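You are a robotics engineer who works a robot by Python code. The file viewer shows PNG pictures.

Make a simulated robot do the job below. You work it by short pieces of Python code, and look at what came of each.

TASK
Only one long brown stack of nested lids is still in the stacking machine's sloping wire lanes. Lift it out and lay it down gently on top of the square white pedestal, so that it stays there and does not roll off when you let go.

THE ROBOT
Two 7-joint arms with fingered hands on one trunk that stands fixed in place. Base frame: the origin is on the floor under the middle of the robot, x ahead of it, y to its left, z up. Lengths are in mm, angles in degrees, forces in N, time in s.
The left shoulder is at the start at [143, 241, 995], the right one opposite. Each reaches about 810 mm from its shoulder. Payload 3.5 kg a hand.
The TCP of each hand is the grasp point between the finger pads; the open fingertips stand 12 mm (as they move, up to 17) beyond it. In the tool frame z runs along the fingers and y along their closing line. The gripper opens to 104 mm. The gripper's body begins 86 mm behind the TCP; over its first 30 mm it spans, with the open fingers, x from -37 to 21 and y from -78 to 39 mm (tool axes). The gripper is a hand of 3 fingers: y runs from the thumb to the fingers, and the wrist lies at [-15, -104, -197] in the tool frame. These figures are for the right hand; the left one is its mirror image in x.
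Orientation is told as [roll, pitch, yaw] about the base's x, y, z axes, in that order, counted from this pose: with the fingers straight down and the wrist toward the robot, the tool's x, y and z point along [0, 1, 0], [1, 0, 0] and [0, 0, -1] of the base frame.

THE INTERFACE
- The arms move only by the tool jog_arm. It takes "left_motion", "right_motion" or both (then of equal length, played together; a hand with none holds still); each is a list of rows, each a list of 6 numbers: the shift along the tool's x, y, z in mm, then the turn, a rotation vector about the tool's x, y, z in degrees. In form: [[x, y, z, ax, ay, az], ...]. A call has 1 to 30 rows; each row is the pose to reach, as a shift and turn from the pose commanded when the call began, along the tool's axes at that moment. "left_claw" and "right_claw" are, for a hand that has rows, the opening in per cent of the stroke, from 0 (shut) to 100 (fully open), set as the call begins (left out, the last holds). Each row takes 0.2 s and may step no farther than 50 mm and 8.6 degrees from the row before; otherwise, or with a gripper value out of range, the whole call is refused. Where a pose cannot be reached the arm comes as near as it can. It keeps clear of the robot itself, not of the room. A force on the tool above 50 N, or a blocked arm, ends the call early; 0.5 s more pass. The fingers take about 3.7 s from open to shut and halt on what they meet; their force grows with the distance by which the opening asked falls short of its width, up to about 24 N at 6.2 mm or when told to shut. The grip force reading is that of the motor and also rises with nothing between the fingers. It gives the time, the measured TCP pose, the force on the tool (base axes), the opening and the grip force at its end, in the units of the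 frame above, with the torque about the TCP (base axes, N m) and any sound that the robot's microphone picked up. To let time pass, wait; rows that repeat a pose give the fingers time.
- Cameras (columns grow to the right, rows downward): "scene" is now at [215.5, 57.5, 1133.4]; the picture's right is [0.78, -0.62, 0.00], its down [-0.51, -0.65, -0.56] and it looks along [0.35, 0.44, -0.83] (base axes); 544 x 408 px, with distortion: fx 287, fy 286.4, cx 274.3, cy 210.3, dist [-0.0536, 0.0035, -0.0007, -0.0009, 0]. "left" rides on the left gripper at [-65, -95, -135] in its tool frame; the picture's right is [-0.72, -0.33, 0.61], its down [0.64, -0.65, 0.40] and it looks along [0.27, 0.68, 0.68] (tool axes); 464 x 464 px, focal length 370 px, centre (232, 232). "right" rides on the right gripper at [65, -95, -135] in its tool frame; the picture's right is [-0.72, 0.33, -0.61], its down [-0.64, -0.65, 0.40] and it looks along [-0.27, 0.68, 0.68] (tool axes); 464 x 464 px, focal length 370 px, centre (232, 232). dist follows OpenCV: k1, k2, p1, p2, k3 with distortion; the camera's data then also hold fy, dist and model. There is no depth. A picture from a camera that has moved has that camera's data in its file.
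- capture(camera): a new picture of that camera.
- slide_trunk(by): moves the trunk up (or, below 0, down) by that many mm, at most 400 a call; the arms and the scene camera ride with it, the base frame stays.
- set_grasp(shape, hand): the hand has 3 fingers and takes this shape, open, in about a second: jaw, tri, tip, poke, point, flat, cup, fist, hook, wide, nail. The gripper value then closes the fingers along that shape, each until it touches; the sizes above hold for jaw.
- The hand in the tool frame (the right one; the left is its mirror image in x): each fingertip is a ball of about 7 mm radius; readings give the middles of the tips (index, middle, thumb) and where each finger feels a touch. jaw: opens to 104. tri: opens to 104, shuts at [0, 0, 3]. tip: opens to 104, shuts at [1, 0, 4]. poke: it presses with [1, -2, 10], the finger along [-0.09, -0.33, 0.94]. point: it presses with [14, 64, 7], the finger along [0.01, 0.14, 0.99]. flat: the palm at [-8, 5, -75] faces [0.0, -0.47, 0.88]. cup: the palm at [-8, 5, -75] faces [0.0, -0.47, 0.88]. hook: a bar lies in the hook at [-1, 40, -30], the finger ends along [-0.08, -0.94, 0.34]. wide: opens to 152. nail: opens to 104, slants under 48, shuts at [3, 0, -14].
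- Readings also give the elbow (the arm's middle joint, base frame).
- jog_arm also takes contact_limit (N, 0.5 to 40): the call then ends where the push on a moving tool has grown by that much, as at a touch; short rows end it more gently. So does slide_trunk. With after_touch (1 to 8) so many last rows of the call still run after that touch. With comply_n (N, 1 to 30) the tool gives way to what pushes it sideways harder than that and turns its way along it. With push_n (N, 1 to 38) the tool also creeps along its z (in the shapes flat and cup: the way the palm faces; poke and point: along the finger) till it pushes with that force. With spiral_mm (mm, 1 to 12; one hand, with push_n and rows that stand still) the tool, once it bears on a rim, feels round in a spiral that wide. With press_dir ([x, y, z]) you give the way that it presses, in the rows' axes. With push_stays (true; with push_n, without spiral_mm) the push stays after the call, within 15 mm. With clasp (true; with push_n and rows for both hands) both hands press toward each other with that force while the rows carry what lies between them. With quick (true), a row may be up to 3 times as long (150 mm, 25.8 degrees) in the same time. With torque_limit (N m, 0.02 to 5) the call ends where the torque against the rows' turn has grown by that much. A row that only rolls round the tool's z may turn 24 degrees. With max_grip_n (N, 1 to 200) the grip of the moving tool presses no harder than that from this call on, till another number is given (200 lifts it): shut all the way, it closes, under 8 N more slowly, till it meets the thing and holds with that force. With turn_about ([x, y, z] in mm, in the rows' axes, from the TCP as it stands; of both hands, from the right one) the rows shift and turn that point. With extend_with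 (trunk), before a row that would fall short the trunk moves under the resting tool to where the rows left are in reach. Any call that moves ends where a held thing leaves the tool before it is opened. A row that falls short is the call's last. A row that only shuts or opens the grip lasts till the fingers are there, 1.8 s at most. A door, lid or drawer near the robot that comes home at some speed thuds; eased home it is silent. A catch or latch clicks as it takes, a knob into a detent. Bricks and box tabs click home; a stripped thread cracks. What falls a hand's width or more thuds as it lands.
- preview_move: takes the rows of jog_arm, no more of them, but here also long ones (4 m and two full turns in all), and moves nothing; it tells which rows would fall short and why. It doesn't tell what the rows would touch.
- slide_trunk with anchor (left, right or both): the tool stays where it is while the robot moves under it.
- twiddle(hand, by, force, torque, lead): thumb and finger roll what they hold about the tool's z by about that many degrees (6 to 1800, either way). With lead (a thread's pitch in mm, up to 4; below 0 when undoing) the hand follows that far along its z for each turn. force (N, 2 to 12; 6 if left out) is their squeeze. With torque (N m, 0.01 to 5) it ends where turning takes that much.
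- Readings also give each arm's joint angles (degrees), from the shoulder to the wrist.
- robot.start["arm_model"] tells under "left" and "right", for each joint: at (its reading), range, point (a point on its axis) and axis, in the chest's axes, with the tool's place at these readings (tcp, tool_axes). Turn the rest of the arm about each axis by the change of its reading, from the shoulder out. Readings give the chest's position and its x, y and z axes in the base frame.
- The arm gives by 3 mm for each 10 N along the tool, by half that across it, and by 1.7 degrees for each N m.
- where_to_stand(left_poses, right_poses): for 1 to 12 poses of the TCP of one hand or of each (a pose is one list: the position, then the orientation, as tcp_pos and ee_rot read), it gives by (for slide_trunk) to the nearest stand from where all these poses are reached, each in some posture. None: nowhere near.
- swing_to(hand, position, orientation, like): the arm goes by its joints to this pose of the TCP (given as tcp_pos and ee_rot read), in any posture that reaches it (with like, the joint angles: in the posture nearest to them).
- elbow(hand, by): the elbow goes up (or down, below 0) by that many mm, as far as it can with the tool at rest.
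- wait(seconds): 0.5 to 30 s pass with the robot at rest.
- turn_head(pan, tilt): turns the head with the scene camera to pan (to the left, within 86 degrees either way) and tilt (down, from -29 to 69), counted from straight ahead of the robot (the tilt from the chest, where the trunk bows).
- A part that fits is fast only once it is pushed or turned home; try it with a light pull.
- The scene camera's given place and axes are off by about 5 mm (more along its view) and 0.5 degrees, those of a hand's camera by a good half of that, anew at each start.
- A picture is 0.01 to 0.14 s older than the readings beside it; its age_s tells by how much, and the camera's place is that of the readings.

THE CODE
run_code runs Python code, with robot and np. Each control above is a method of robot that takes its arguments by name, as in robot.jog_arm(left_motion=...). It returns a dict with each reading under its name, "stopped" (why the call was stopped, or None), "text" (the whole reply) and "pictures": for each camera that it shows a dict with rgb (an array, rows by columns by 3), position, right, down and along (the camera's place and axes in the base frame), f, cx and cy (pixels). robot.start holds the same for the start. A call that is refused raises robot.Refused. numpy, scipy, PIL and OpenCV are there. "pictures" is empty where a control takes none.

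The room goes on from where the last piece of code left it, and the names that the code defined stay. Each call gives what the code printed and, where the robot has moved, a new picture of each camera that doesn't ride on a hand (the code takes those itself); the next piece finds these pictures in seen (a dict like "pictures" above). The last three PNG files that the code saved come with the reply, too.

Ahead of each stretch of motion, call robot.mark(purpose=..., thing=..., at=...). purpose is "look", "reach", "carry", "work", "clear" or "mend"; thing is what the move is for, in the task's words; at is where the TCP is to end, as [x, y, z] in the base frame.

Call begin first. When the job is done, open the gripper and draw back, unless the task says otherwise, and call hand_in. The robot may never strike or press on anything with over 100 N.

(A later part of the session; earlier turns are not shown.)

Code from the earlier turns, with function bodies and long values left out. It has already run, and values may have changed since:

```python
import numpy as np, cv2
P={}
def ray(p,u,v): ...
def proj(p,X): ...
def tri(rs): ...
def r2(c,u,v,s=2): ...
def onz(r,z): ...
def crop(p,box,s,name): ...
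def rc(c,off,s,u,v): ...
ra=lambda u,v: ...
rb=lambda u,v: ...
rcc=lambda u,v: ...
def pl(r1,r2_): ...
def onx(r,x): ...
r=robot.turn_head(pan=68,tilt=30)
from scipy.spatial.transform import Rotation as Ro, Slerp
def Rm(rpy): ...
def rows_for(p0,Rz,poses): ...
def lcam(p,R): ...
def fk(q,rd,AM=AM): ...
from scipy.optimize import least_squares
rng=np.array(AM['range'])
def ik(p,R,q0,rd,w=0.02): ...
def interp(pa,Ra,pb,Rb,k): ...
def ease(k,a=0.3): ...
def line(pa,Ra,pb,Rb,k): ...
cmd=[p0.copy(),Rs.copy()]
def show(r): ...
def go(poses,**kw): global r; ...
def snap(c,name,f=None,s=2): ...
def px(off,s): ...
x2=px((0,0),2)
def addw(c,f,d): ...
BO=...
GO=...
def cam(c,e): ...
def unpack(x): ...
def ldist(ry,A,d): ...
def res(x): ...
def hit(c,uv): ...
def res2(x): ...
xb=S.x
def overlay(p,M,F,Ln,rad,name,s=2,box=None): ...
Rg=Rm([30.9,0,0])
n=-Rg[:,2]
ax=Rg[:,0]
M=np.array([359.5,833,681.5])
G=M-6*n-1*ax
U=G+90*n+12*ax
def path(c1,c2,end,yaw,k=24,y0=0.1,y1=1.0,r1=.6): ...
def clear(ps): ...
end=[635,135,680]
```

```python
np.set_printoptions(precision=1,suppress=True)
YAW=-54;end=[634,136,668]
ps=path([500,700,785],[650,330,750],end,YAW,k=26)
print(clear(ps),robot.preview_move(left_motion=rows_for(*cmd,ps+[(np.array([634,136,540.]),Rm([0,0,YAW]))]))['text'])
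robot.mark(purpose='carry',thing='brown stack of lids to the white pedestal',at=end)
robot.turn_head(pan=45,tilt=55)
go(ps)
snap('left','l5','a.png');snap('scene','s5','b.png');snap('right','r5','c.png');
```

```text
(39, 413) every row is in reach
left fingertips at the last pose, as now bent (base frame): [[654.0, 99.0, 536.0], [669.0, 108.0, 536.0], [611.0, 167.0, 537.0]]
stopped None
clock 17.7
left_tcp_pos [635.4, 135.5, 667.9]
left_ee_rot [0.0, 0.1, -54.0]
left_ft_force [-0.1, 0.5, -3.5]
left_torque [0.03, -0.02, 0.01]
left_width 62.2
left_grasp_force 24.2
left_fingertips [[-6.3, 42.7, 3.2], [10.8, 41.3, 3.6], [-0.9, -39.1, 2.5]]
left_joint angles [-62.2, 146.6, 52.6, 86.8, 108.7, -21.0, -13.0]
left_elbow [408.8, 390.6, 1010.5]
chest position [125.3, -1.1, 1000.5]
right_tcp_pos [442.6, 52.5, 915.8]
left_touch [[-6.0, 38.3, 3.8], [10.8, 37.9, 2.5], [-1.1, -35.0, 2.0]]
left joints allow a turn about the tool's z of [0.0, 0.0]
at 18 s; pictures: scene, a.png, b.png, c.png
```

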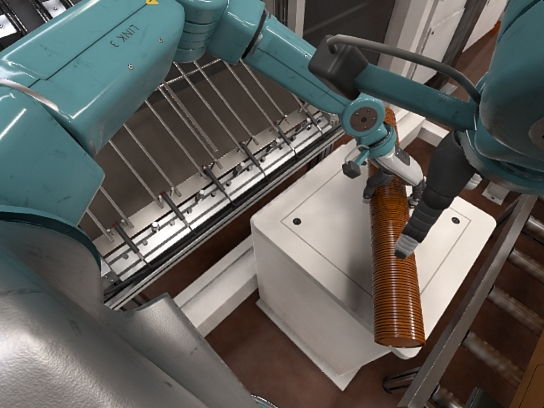

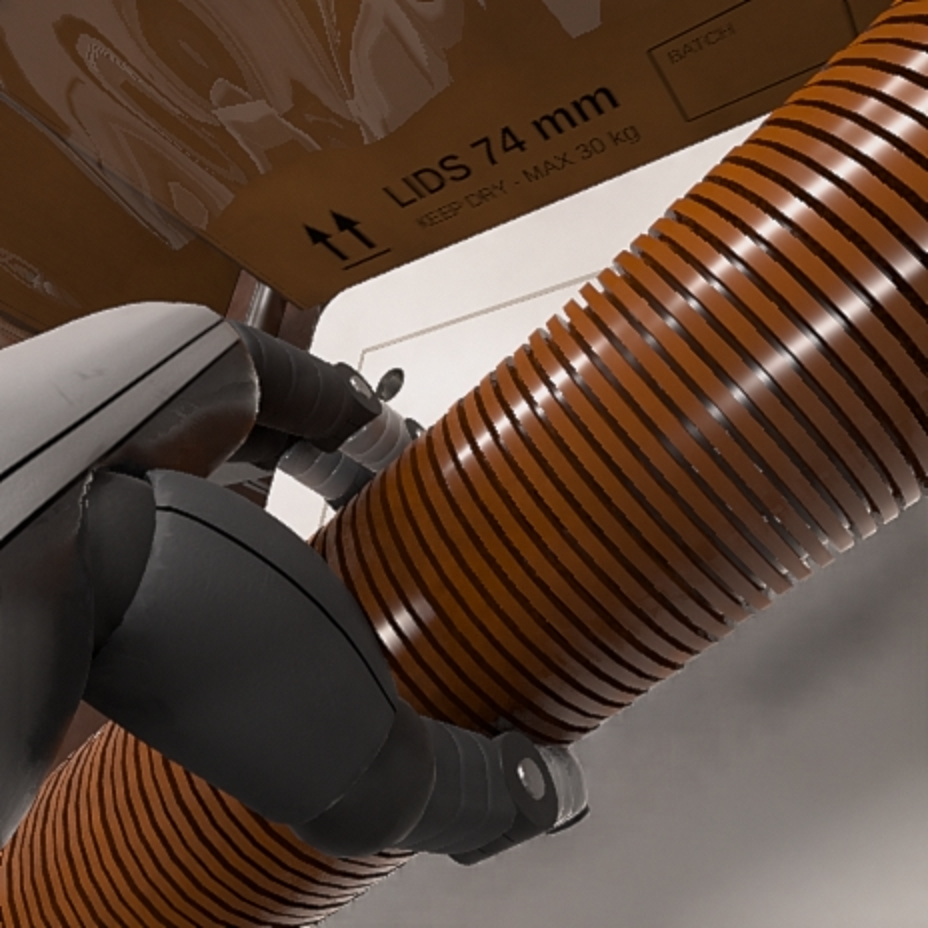

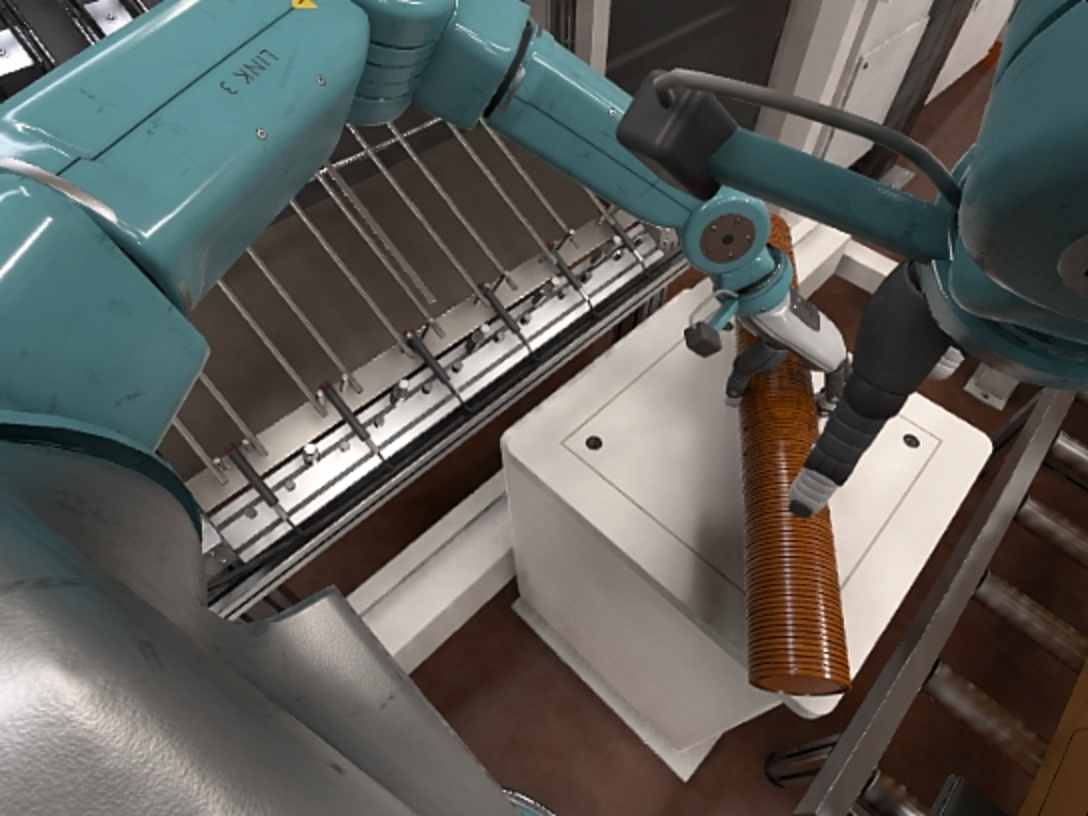

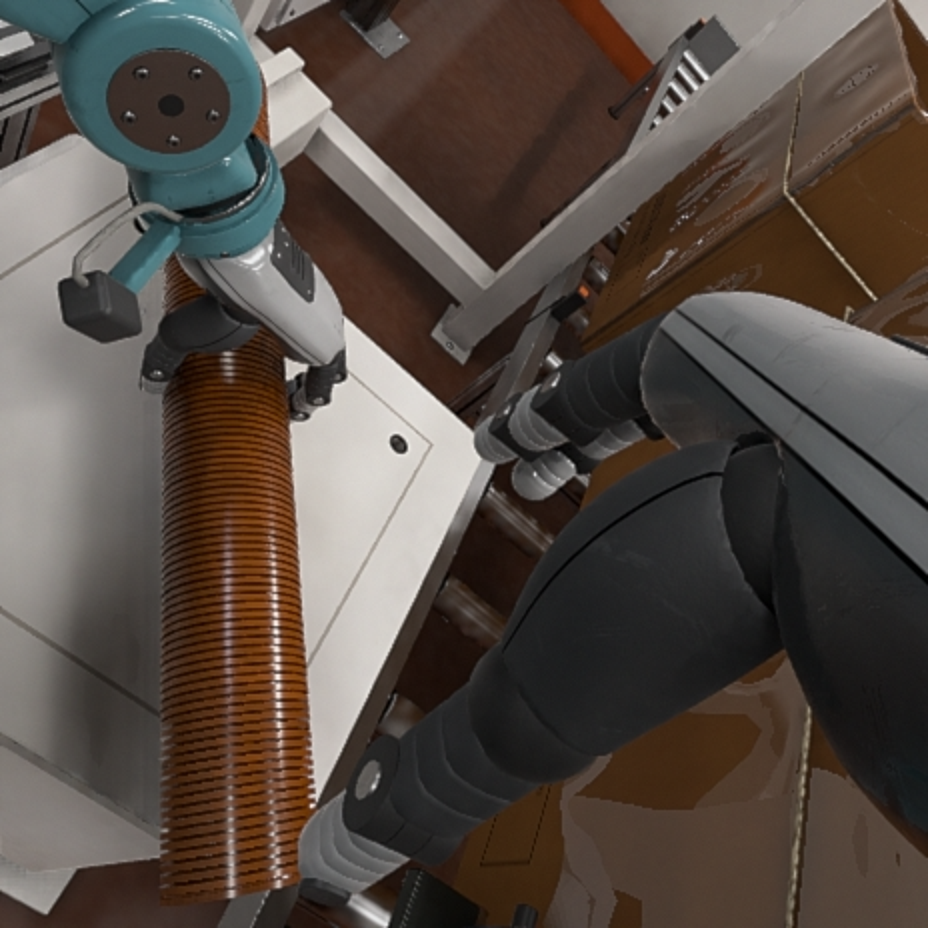

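```python
BO+=[('l5',(1,-1),x2(391,383)),('s5',(1,-1),x2(911,441)),('s5',(-1,1),x2(594,442))];GO+=[('l5',(1,-1),x2(363,352))]
S=least_squares(res2,xb,loss='soft_l1');xc=S.x;print(xc[18:26],xc[26:])
for z in (640,630,620,610,590,560):
    print(z,robot.preview_move(left_motion=rows_for(*cmd,line(cmd[0],cmd[1],[634,136,z],cmd[1],8)))['text'].split('\n')[0])
qn=np.array(r['left_joint angles']);off=fk(qn,r)[0]-r['left_tcp_pos'];print(off)
for xy in [(634,136),(634,150),(634,160),(645,150),(650,160),(625,150),(640,170)]:
  for yaw in (-54,-50):
    q,e=ik(np.array([*xy,624])+off,Rm([0,0,yaw]),qn,r);print(xy,yaw,q,round(e,1))
# stack in the hand
def sil(p,y_list):
    im=p['rgb'].astype(float);return im
c5=cam('l5',xc[6:12]);T=np.array(r['left_tcp_pos']);RT=Rm(r['left_ee_rot'])
pts=[(893,3),(673,207),(478,380),(315,535),(110,725),(5,830),(920,500),(770,602),(600,730),(400,865),(325,922)]
def f(v):
    d=RT@np.array([1,v[2],v[3]]);d/=np.linalg.norm(d)
    return [abs(ldist(ray(c5,*x2(*u)),T+RT@[0,v[0],v[1]],d)[0])-37 for u in pts]
s=least_squares(f,[0,-5,0,0]);print(s.x[:2],np.degrees(s.x[2:]),s.fun)
```

```text
[360.3 660.9  30.8  -0.  149.6  58.3  28.1  36.3] [635.3 134.2 597.6 128.2 154.    0. ]
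640 left hand would fall short: row 7, 8 (row 7: joint 1, 2 at its end (1 is at the shoulder); short by 5.0 mm and 0.0 degrees; another posture of the arm reaches the last pose; with extend_with the robot looks for a place from which the rows are in reach)
630 left hand would fall short: row 6, 7, 8 (row 6: joint 1, 2 at its end (1 is at the shoulder); short by 8.0 mm and 0.0 degrees; another posture of the arm reaches the last pose; with extend_with the robot looks for a place from which the rows are in reach)
620 left hand would fall short: row 5, 6, 7, 8 (row 5: joint 1, 2 at its end (1 is at the shoulder); short by 9.0 mm and 0.0 degrees; another posture of the arm reaches the last pose; with extend_with the robot looks for a place from which the rows are in reach)
610 left hand would fall short: row 4, 5, 6, 7, 8 (row 4: joint 1, 2 at its end (1 is at the shoulder); short by 8.0 mm and 0.0 degrees; another posture of the arm reaches the last pose; with extend_with the robot looks for a place from which the rows are in reach)
590 left hand would fall short: row 3, 4, 5, 6, 7, 8 (row 3: joint 1, 2 at its end (1 is at the shoulder); short by 5.0 mm and 0.0 degrees; another posture of the arm reaches the last pose; with extend_with the robot looks for a place from which the rows are in reach)
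560 left hand would fall short: row 3, 4, 5, 6, 7, 8 (row 3: joint 1, 2 at its end (1 is at the shoulder); short by 16.0 mm and 0.0 degrees; another posture of the arm reaches the last pose; with extend_with the robot looks for a place from which the rows are in reach)
[ 0.2 -0.9 -0.4]
(634, 136) -54 [-66.  147.   50.   85.8 106.9 -15.2 -13.2] 10.6
(634, 136) -50 [-66.  147.   50.1  87.2  93.1 -14.9   3.7] 8.9
(634, 150) -54 [-66.  147.   48.9  83.9 115.6 -15.3 -22. ] 3.7
(634, 150) -50 [-66.  147.   48.9  85.2 101.7 -14.4  -5.1] 1.8
(634, 160) -54 [-66.  146.7  48.2  82.6 121.3 -15.5 -28.1] 0.0
(634, 160) -50 [-66.  146.2  48.6  84.6 106.1 -14.5 -10.2] 0.0
(645, 150) -54 [-66.  147.   49.3  82.5 118.9 -15.8 -25.6] 10.2
(645, 150) -50 [-66.  147.   49.3  83.8 106.1 -14.8  -9.7] 8.1
(650, 160) -54 [-66.  147.   48.6  80.4 126.1 -16.4 -33. ] 8.7
(650, 160) -50 [-66.  147.   48.7  81.7 114.3 -15.  -18.1] 6.5
(625, 150) -54 [-66.  146.6  48.8  85.5 111.2 -14.9 -17.7] 0.0
(625, 150) -50 [-64.8 147.   47.   87.4  97.4 -13.1   0.2] 0.0
(640, 170) -54 [-66.  146.5  47.6  80.6 128.6 -16.4 -35.8] 0.0
(640, 170) -50 [-66.  145.9  48.2  82.7 114.4 -14.8 -18.9] 0.0
[0.2 1.1] [0.3 0.4] [-0.5 -0.4  0.9  0.4  0.6 -0.9  0.1 -0.5  0.6 -0.5  0.2]
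at 18 s; pictures: scene
```

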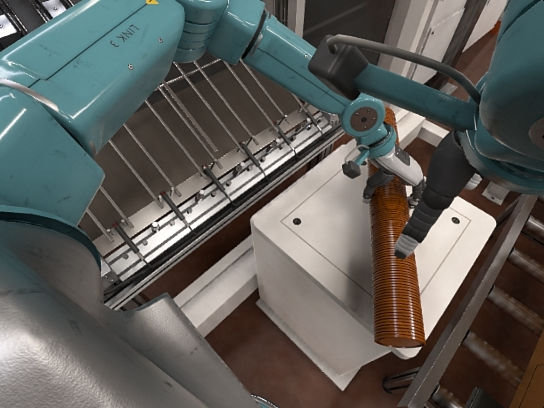

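```python
for xy in [(620,149),(616,153),(612,157),(608,161)]:
  for yaw in (-45,-47):
    q,e=ik(np.array([*xy,624])+off,Rm([0,0,yaw]),qn,r)
    ps=line(cmd[0],cmd[1],[*xy,642],Rm([0,0,yaw]),6)+[(np.array([*xy,z]),Rm([0,0,yaw])) for z in np.arange(641,617,-1.)]
    print(xy,yaw,q,round(e,1),robot.preview_move(left_motion=rows_for(*cmd,ps))['text'].split('\n')[0],[round(ik(np.array([*xy,z])+off,Rm([0,0,yaw]),qn,r)[1],1) for z in (615,605,595,585)])
```

```text
(620, 149) -45 [-66.  145.2  49.7  91.   73.1 -16.   26.5] 0.0 every row is in reach [np.float64(0.1), np.float64(5.0), np.float64(11.5), np.float64(18.3)]
(620, 149) -47 [-66.  145.3  49.5  90.2  79.8 -15.3  18.3] 0.0 every row is in reach [np.float64(0.0), np.float64(5.4), np.float64(11.9), np.float64(18.6)]
(616, 153) -45 [-66.  144.1  49.8  92.2  71.6 -16.3  27.3] 0.0 every row is in reach [np.float64(0.1), np.float64(0.9), np.float64(7.6), np.float64(14.4)]
(616, 153) -47 [-66.  144.2  49.7  91.3  78.2 -15.5  19.2] 0.0 every row is in reach [np.float64(0.0), np.float64(1.3), np.float64(7.9), np.float64(14.7)]
(612, 157) -45 [-66.  143.   49.9  93.3  70.2 -16.5  28. ] 0.0 every row is in reach [np.float64(0.1), np.float64(0.1), np.float64(3.6), np.float64(10.5)]
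(612, 157) -47 [-66.  143.   49.8  92.4  76.7 -15.7  20. ] 0.0 every row is in reach [np.float64(0.0), np.float64(0.1), np.float64(4.0), np.float64(10.9)]
(608, 161) -45 [-66.  141.8  50.   94.4  68.9 -16.7  28.6] 0.0 every row is in reach [np.float64(0.1), np.float64(0.1), np.float64(0.1), np.float64(6.7)]
(608, 161) -47 [-66.  141.9  49.9  93.5  75.3 -15.9  20.8] 0.0 every row is in reach [np.float64(0.0), np.float64(0.1), np.float64(0.1), np.float64(7.0)]
at 18 s; pictures: scene
```

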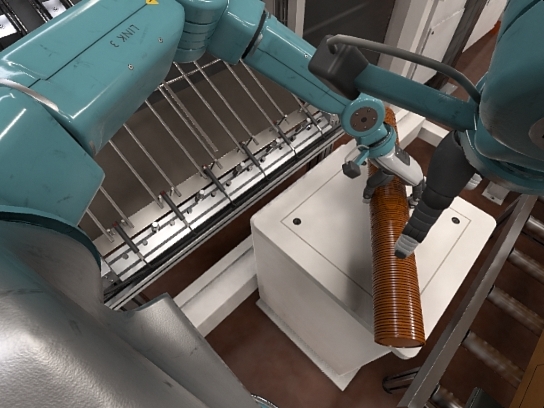

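```python
Rp=Rm([0,0,-45.5]);xy=(616,153)
robot.mark(purpose='carry',thing='brown stack of lids onto the white pedestal',at=[616,153,632])
go(line(cmd[0],cmd[1],[*xy,644],Rp,7))
if r['stopped'] is None and r['left_ft_force'][2]<-1.5:
    go([(np.array([*xy,z]),Rp) for z in np.arange(643,619,-1.)],contact_limit=2.5)
snap('left','l6','a.png');snap('right','r6','c.png');
```

```text
stopped None
clock 19.5
left_tcp_pos [618.0, 152.0, 642.8]
left_ee_rot [-0.1, 0.1, -45.6]
left_ft_force [0.2, -0.3, -4.5]
left_torque [0.01, 0.01, 0.03]
left_width 62.1
left_grasp_force 24.1
left_fingertips [[-5.6, 41.7, 4.7], [10.8, 41.3, 3.6], [-0.9, -39.1, 2.5]]
left_joint angles [-61.4, 144.6, 47.0, 93.8, 77.5, -15.8, 24.2]
left_elbow [405.5, 396.8, 1012.1]
chest position [125.2, -0.2, 1000.3]
right_tcp_pos [442.9, 52.6, 915.4]
left_touch [[-5.3, 38.5, 3.6], [10.8, 37.2, 3.1], [-1.1, -34.9, 2.0]]
left joints allow a turn about the tool's z of [0.0, 0.0]
stopped stopped in row 13 (left hand): the force on the tool changed by as much as was asked; the commanded pose now lies on the row's line, as far along as the tool got
clock 22.5
left_tcp_pos [617.0, 152.6, 634.1]
left_ee_rot [0.0, 0.1, -45.8]
left_ft_force [-0.6, 0.0, -2.8]
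left_torque [0.01, 0.01, 0.0]
left_width 62.0
left_grasp_force 24.2
left_fingertips [[-5.4, 40.8, 4.1], [10.8, 41.3, 3.6], [-0.6, -38.9, 3.2]]
left_joint angles [-62.8, 145.1, 46.9, 92.6, 76.2, -14.9, 24.8]
left_elbow [403.2, 396.7, 1003.5]
chest position [124.9, -0.3, 1000.4]
right_tcp_pos [442.5, 52.6, 915.6]
left_touch [[-5.6, 37.7, 3.8], [11.1, 38.2, 3.3], [-0.1, -35.1, 2.5]]
left joints allow a turn about the tool's z of [0.0, 0.0]
stopped in row 13 (left hand) the force on the tool changed by as much as was asked; the commanded pose now lies on the row's line, as far along as the tool got
at 23 s; pictures: scene, a.png, c.png
```

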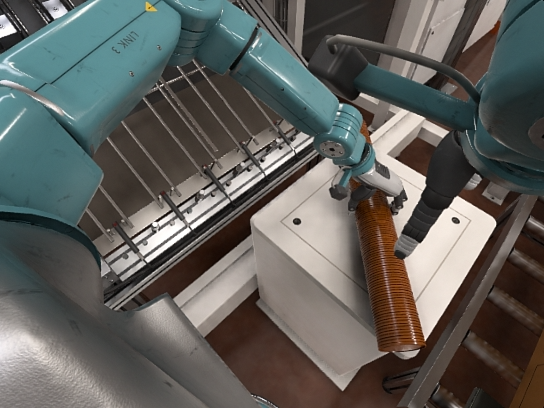

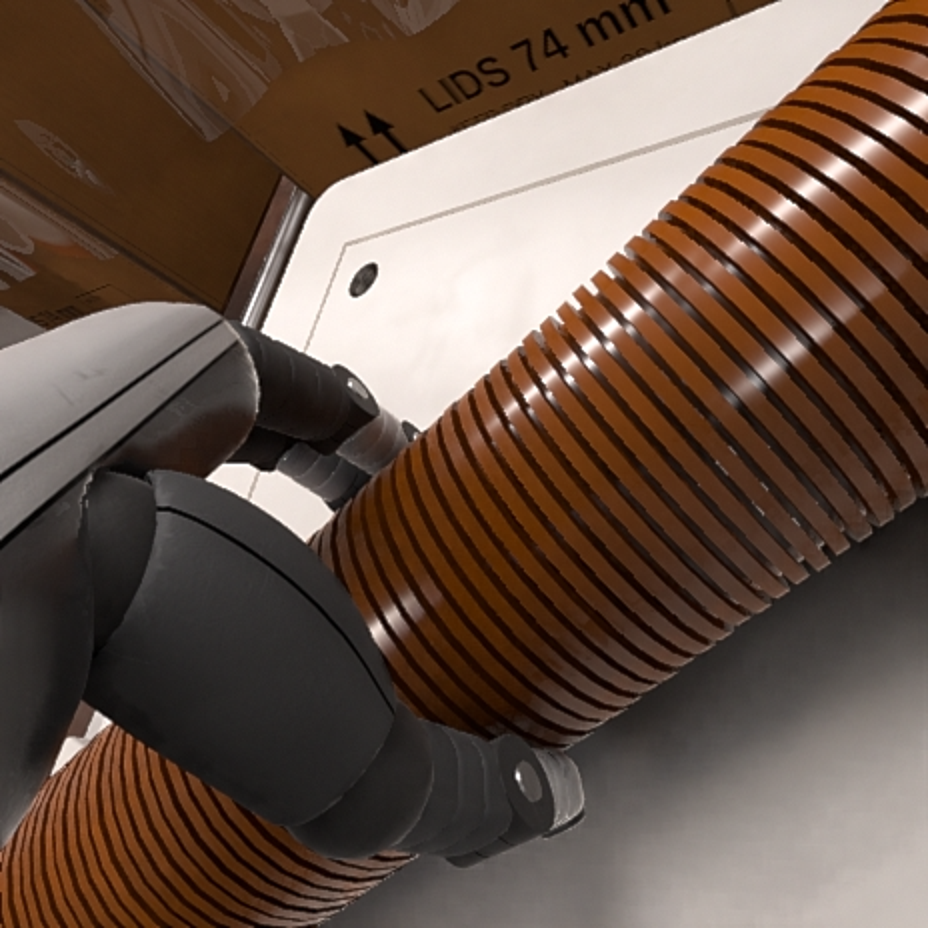

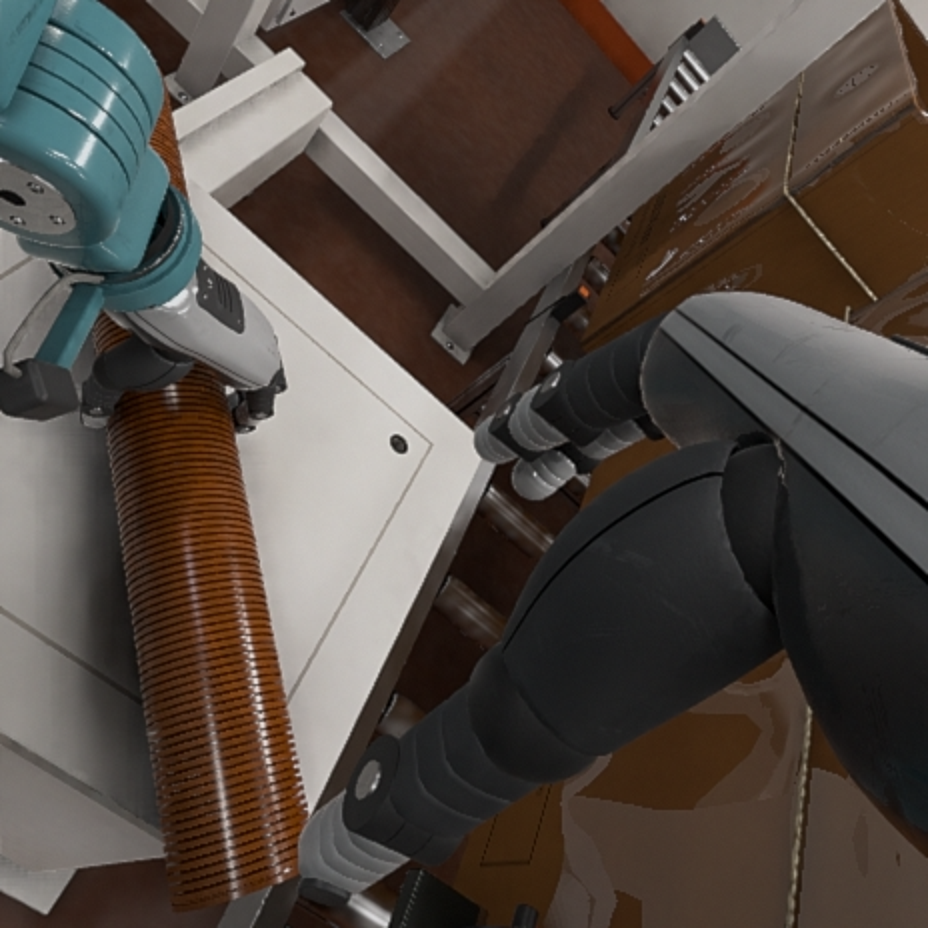

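```python
r=robot.jog_arm(left_motion=[[0,0,.5,0,0,0]]+[[0,0,1,0,0,0]]*4);show(r)
```

```text
stopped None
clock 23.6
left_tcp_pos [617.0, 152.6, 633.9]
left_ee_rot [0.0, 0.0, -45.5]
left_ft_force [-1.2, 0.1, -0.4]
left_torque [-0.02, 0.04, 0.01]
left_width 62.0
left_grasp_force 24.6
left_fingertips [[-5.4, 40.8, 4.1], [10.8, 41.3, 3.6], [-0.6, -38.9, 3.2]]
left_joint angles [-62.9, 145.1, 46.9, 92.6, 76.2, -14.9, 24.8]
left_elbow [403.2, 396.7, 1003.5]
chest position [124.7, -0.3, 1000.5]
right_tcp_pos [442.4, 52.6, 915.7]
left_mean force [-0.4, 0.11, -0.53]
left_touch [[-4.7, 37.3, 2.6], [11.3, 37.3, 2.0], [-0.4, -35.0, 2.5]]
right_mean force [0.04, -0.04, 0.13]
left joints allow a turn about the tool's z of [0.0, 0.0]
at 24 s; pictures: scene
```

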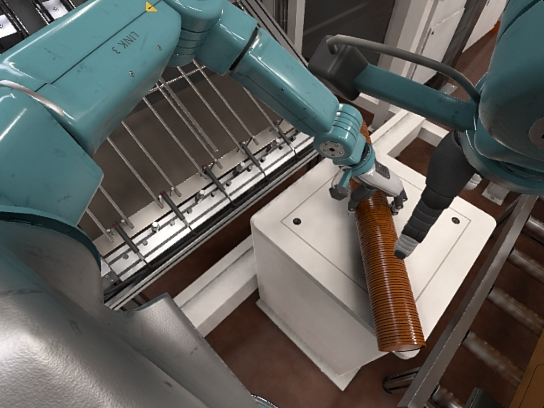

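```python
robot.mark(purpose='clear',thing='brown stack of lids',at=r['left_tcp_pos'])
Z=[[0]*6]
r=robot.jog_arm(left_motion=Z*3,left_claw=0,max_grip_n=3);show(r)
snap('left','l7')
r=robot.jog_arm(left_motion=Z*4,left_claw=74);show(r)
snap('left','l8','a.png');snap('right','r8','c.png');
```

```text
stopped None
clock 24.7
left_tcp_pos [617.4, 152.7, 634.0]
left_ee_rot [0.0, 0.0, -45.5]
left_ft_force [0.6, 0.2, -0.1]
left_torque [-0.01, -0.05, 0.02]
left_width 67.4
left_grasp_force 3.4
left_fingertips [[-5.9, 41.5, 4.3], [10.7, 43.3, 3.9], [0.6, -41.6, 3.2]]
left_joint angles [-62.9, 145.1, 47.0, 92.6, 76.0, -14.9, 24.9]
left_elbow [403.2, 396.7, 1003.5]
chest position [124.8, -0.3, 1000.5]
right_tcp_pos [442.4, 52.6, 915.7]
left_mean force [0.41, 0.03, -0.37]
left_touch [[-5.9, 37.1, 3.8], [11.2, 37.3, 3.0], [-0.7, -34.9, 2.3]]
right_mean force [-0.1, -0.09, 0.1]
left joints allow a turn about the tool's z of [0.0, 0.0]
stopped None
clock 26.3
left_tcp_pos [617.6, 153.8, 632.3]
left_ee_rot [0.0, 0.0, -45.5]
left_ft_force [0.5, -0.3, 0.0]
left_torque [-0.04, 0.0, 0.02]
left_width 75.7
left_grasp_force 0.0
left_fingertips [[-5.6, 46.4, 3.4], [10.1, 46.0, 3.7], [0.4, -46.1, 3.1]]
left_joint angles [-63.0, 145.0, 46.9, 92.6, 75.9, -14.8, 24.9]
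left_elbow [401.8, 399.5, 1002.9]
chest position [124.7, -0.3, 1000.5]
right_tcp_pos [442.4, 52.6, 915.8]
left_mean force [0.16, 0.06, 0.11]
left_touch [None, None, [0.4, -39.3, 0.1]]
right_mean force [0.11, -0.06, -0.13]
left joints allow a turn about the tool's z of [0.0, 0.0]
at 26 s; pictures: scene, a.png, c.png
```

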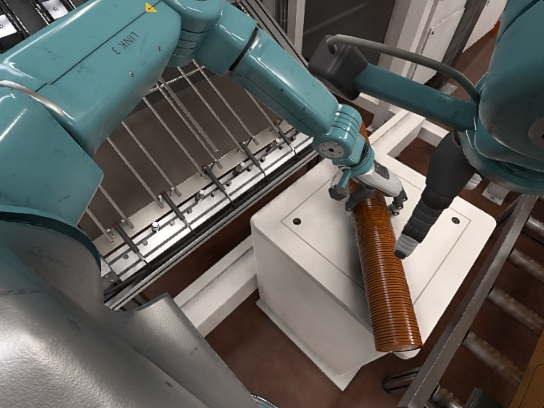

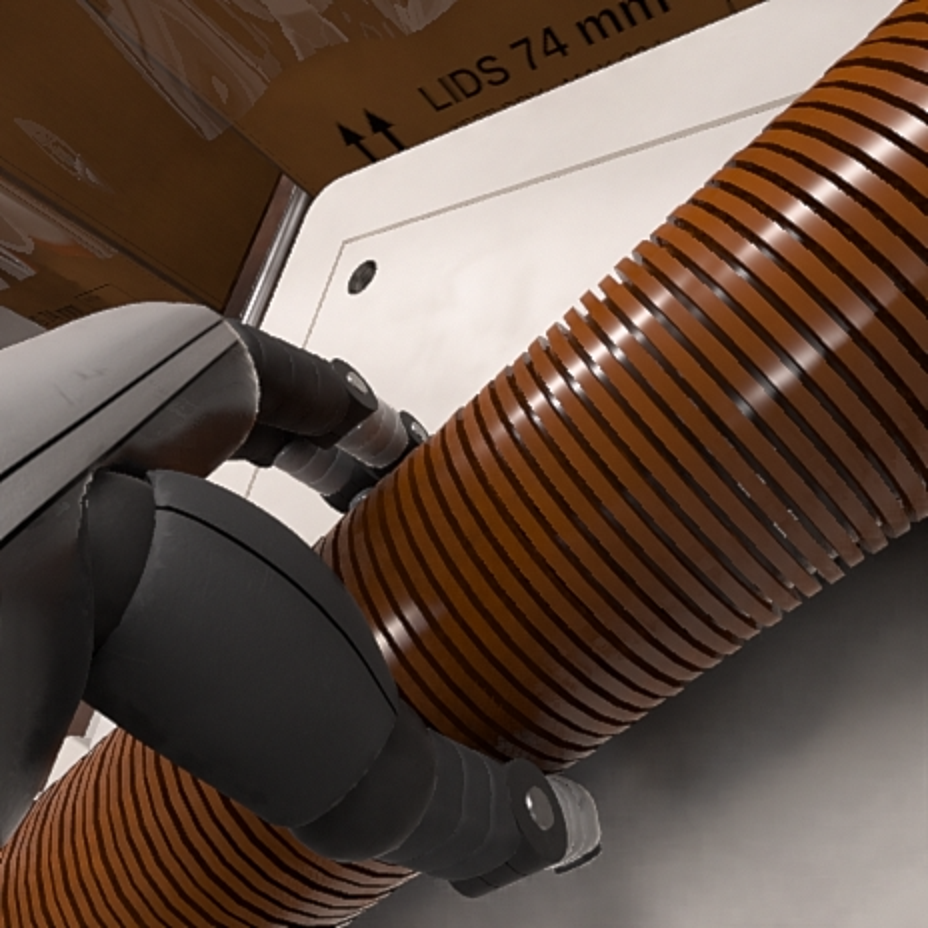

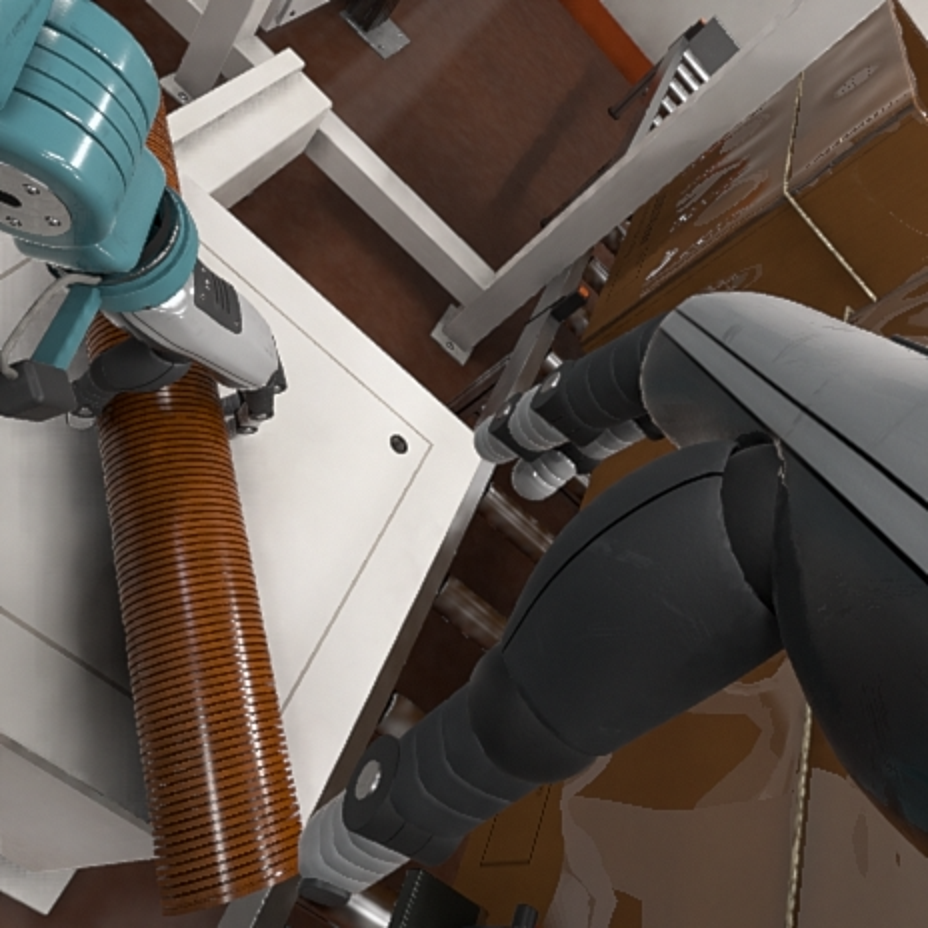

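```python
def edge(p):
    # place of the stack's far edge against the white top, as a sideways offset in mm
    im=p['rgb'].astype(float);o=[]
    c=dict(p)
    for u in range(250,420,3):
        col=im[:,u,2];v0=int(max(2,215-(u-215)*0.92-25))
        vs=[v for v in range(v0,330) if col[v-1]>175 and col[v+2]<120 and col[v+6]<150 and col[v+10]<150]
        if not vs: continue
        v=vs[0];seg=col[v-2:v+4];fr=np.clip((seg-seg[-1])/(seg[0]-seg[-1]),0,1).sum()
        ry=ray(c,u,v-2.5+fr);d=Rp[:,0];m=np.cross(ry[1],d);m/=np.linalg.norm(m)
        if m[2]<0:m=-m
        o.append((-37-(np.array([617,153,634.5])-ry[0])@m)/(Rp[:,1]@m))
    return round(float(np.median(o)),2),len(o)
for k in ('l6','l7','l8'):print(k,edge(P[k]))
for i in range(2):
    r=robot.wait(seconds=1.0);print(r['clock'],r.get('left_touch'),r['left_width'],r.get('left_mean force'),edge(snap('left','l9','a.png')))
```

```text
l6 (3.45, 57)
l7 (3.28, 57)
l8 (-1.78, 57)
27.3 [None, None, [-0.2, -39.2, -0.1]] 75.1 [-0.03, 0.13, -0.3] (-1.33, 57)
28.3 [None, None, [-0.6, -37.9, 0.8]] 74.6 [0.06, 0.8, -0.11] (-0.92, 57)
at 28 s; pictures: scene, a.png
```

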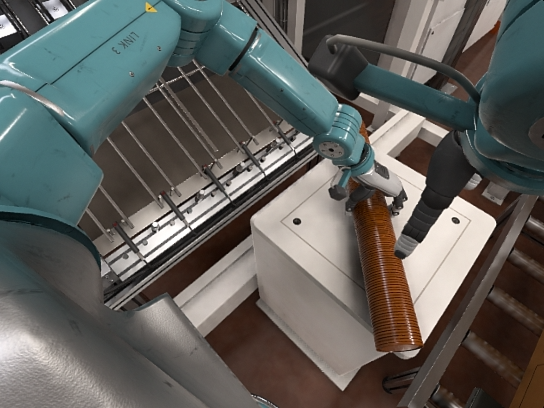

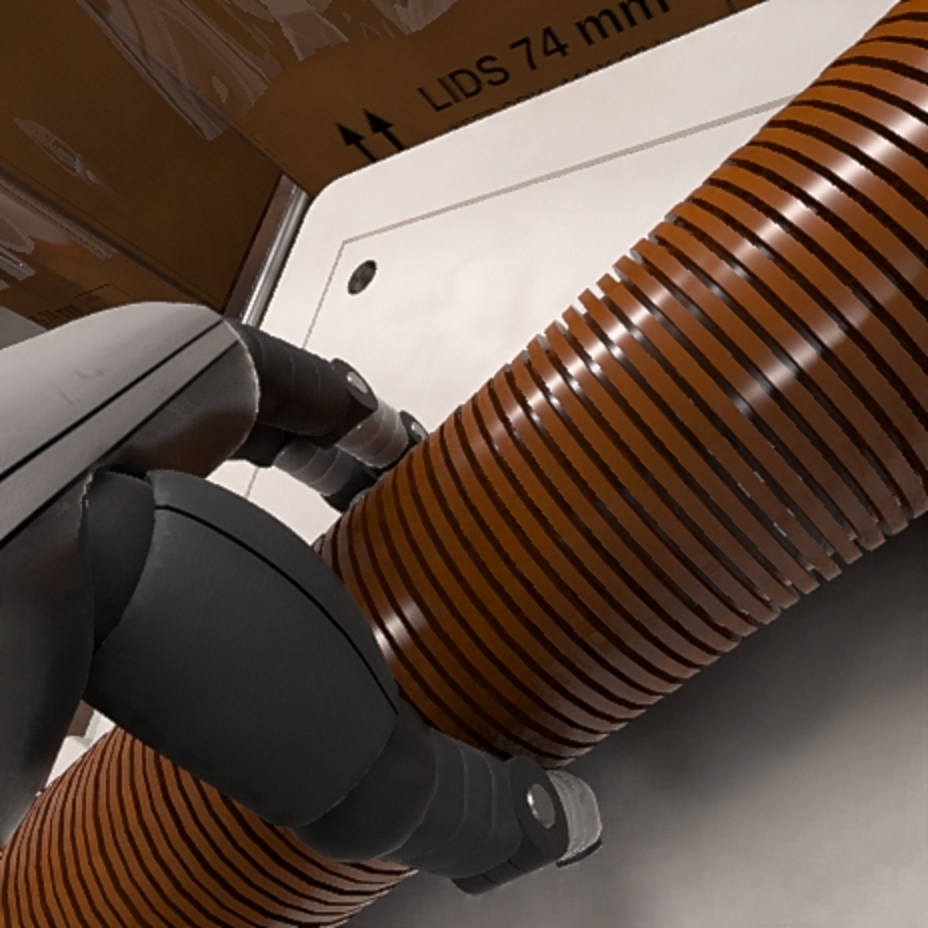

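```python
r=robot.jog_arm(left_motion=Z*2,left_claw=86)
print(r['clock'],r.get('left_touch'),r['left_width'],r['left_fingertips'],r['left_tcp_pos'],edge(snap('left','l9')))
for i in range(3):
    r=robot.wait(seconds=0.7);print(r['clock'],r.get('left_touch'),r['left_width'],edge(snap('left','l9','a.png')))
```

```text
29.3 None 88.9 [[-6.0, 52.0, 3.8], [10.5, 50.7, 3.9], [0.3, -53.2, 2.5]] [617.6, 153.7, 632.3] (-2.14, 56)
30.0 None 88.9 (-2.17, 57)
30.7 None 88.9 (-2.15, 56)
31.4 None 88.9 (-2.15, 57)
at 31 s; pictures: scene, a.png
```

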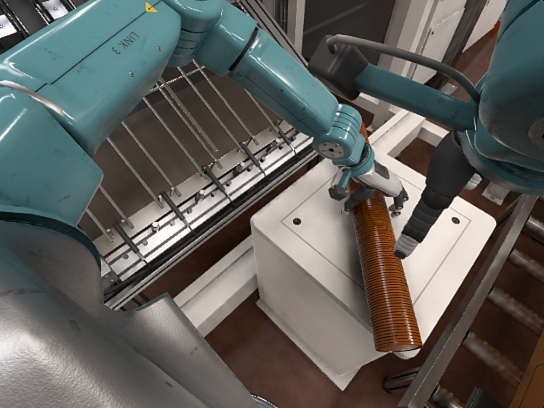

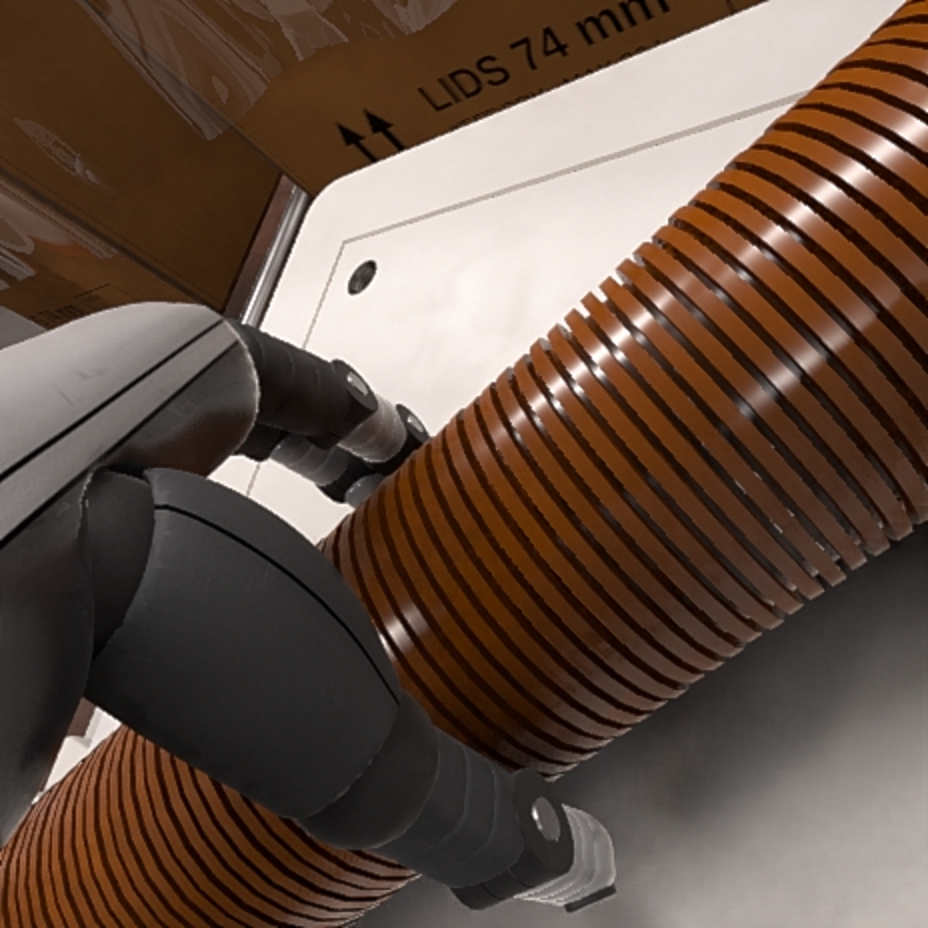

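```python
cmd[0],cmd[1]=np.array(r['left_tcp_pos']),Rm(r['left_ee_rot'])
a=cmd[0].copy();e=np.array([590,235,800.]);c1=a+[0,0,110];c2=a+[0,0,150]
ps=[((1-t)**3*a+3*(1-t)**2*t*c1+3*(1-t)*t*t*c2+t**3*e,cmd[1]) for t in ease(13,.45)]
pv=robot.preview_move(left_motion=rows_for(*cmd,ps))['text'];print(pv)
snap('right','r9')
if pv.startswith('every'):
    robot.mark(purpose='clear',thing='brown stack of lids',at=e.tolist())
    go(ps,left_claw=100,max_grip_n=200)
    snap('right','r10');robot.wait(seconds=3);snap('right','r11','a.png');snap('scene','s11','b.png')
    for k in ('r9','r10','r11'):
        im=P[k]['rgb'][260:380,20:170].astype(float);m=(im[...,0]>1.5*im[...,2])
        print(k,np.mean([np.nonzero(l)[0][[0,-1]] for l in m if l.any()],0))
```

```text
every row is in reach
left fingertips at the last pose, as now bent (base frame): [[621.0, 193.0, 796.0], [633.0, 205.0, 796.0], [552.0, 272.0, 797.0]]
stopped None
clock 34.4
left_tcp_pos [588.5, 233.7, 801.3]
left_ee_rot [-0.1, 0.1, -45.6]
left_ft_force [1.0, 0.2, -0.3]
left_torque [-0.01, 0.0, 0.01]
left_width 97.6
left_grasp_force 0.0
left_fingertips [[-5.8, 55.5, 3.3], [11.0, 59.1, 3.8], [-0.7, -59.6, 1.2]]
left_joint angles [-38.8, 123.1, 50.5, 107.2, 105.4, -36.4, -4.7]
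left_elbow [310.2, 480.4, 1073.2]
chest position [125.2, 0.6, 1000.8]
right_tcp_pos [442.3, 52.6, 915.8]
left joints allow a turn about the tool's z of [90.0, -120.0]
r9 [ 44.  111.2]
r10 [ 44.3 111.2]
r11 [ 44.3 111.2]
at 39 s; pictures: scene, a.png, b.png
```

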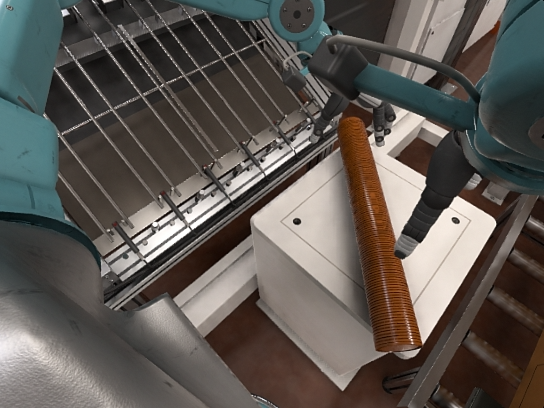

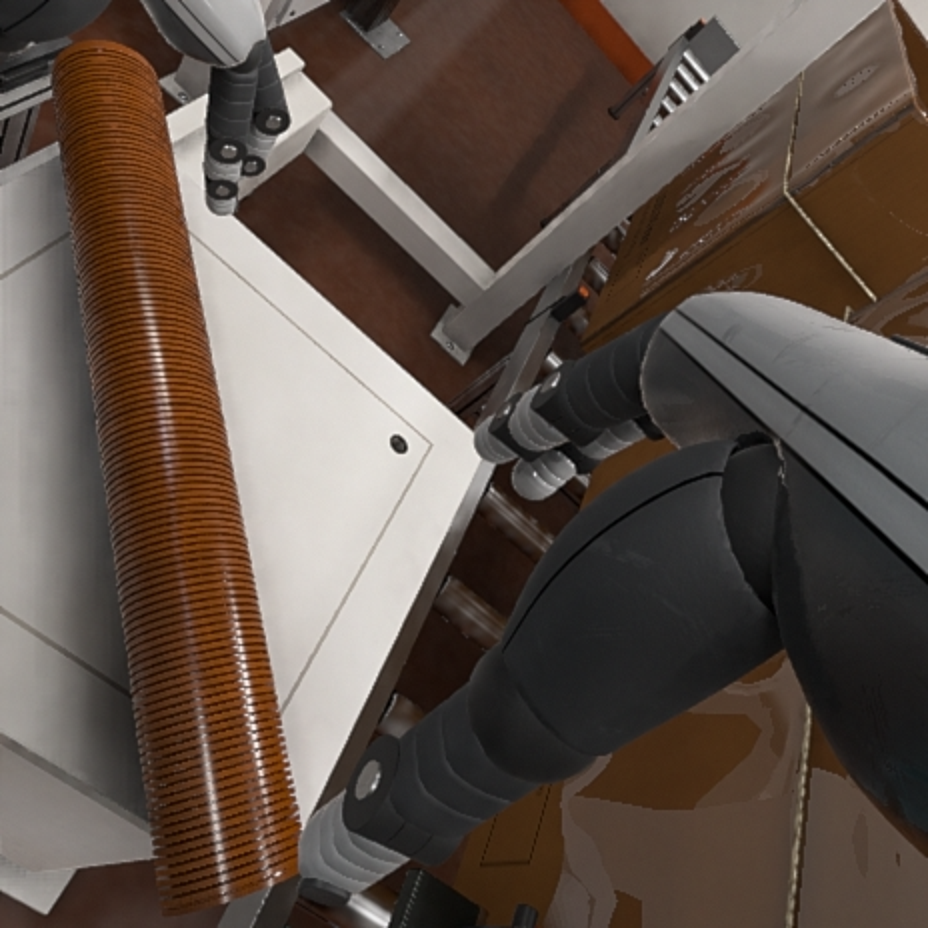

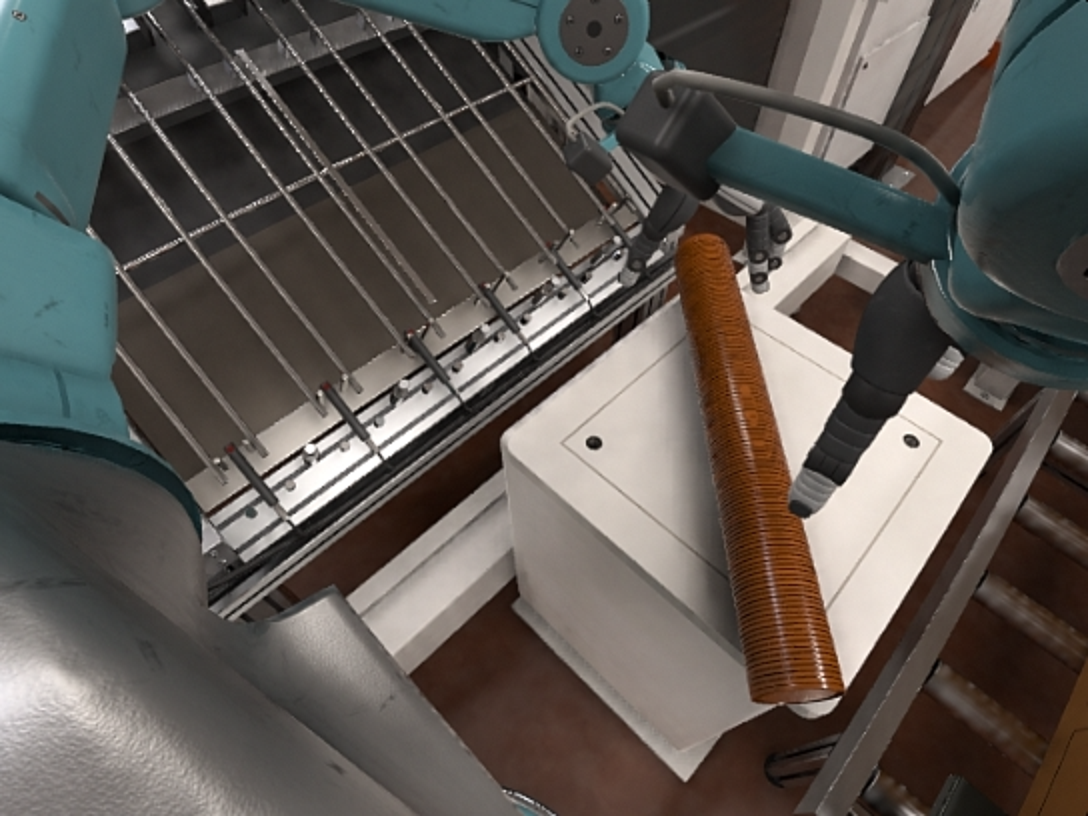

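Request:
hand_in()

```text
Handed in.
```

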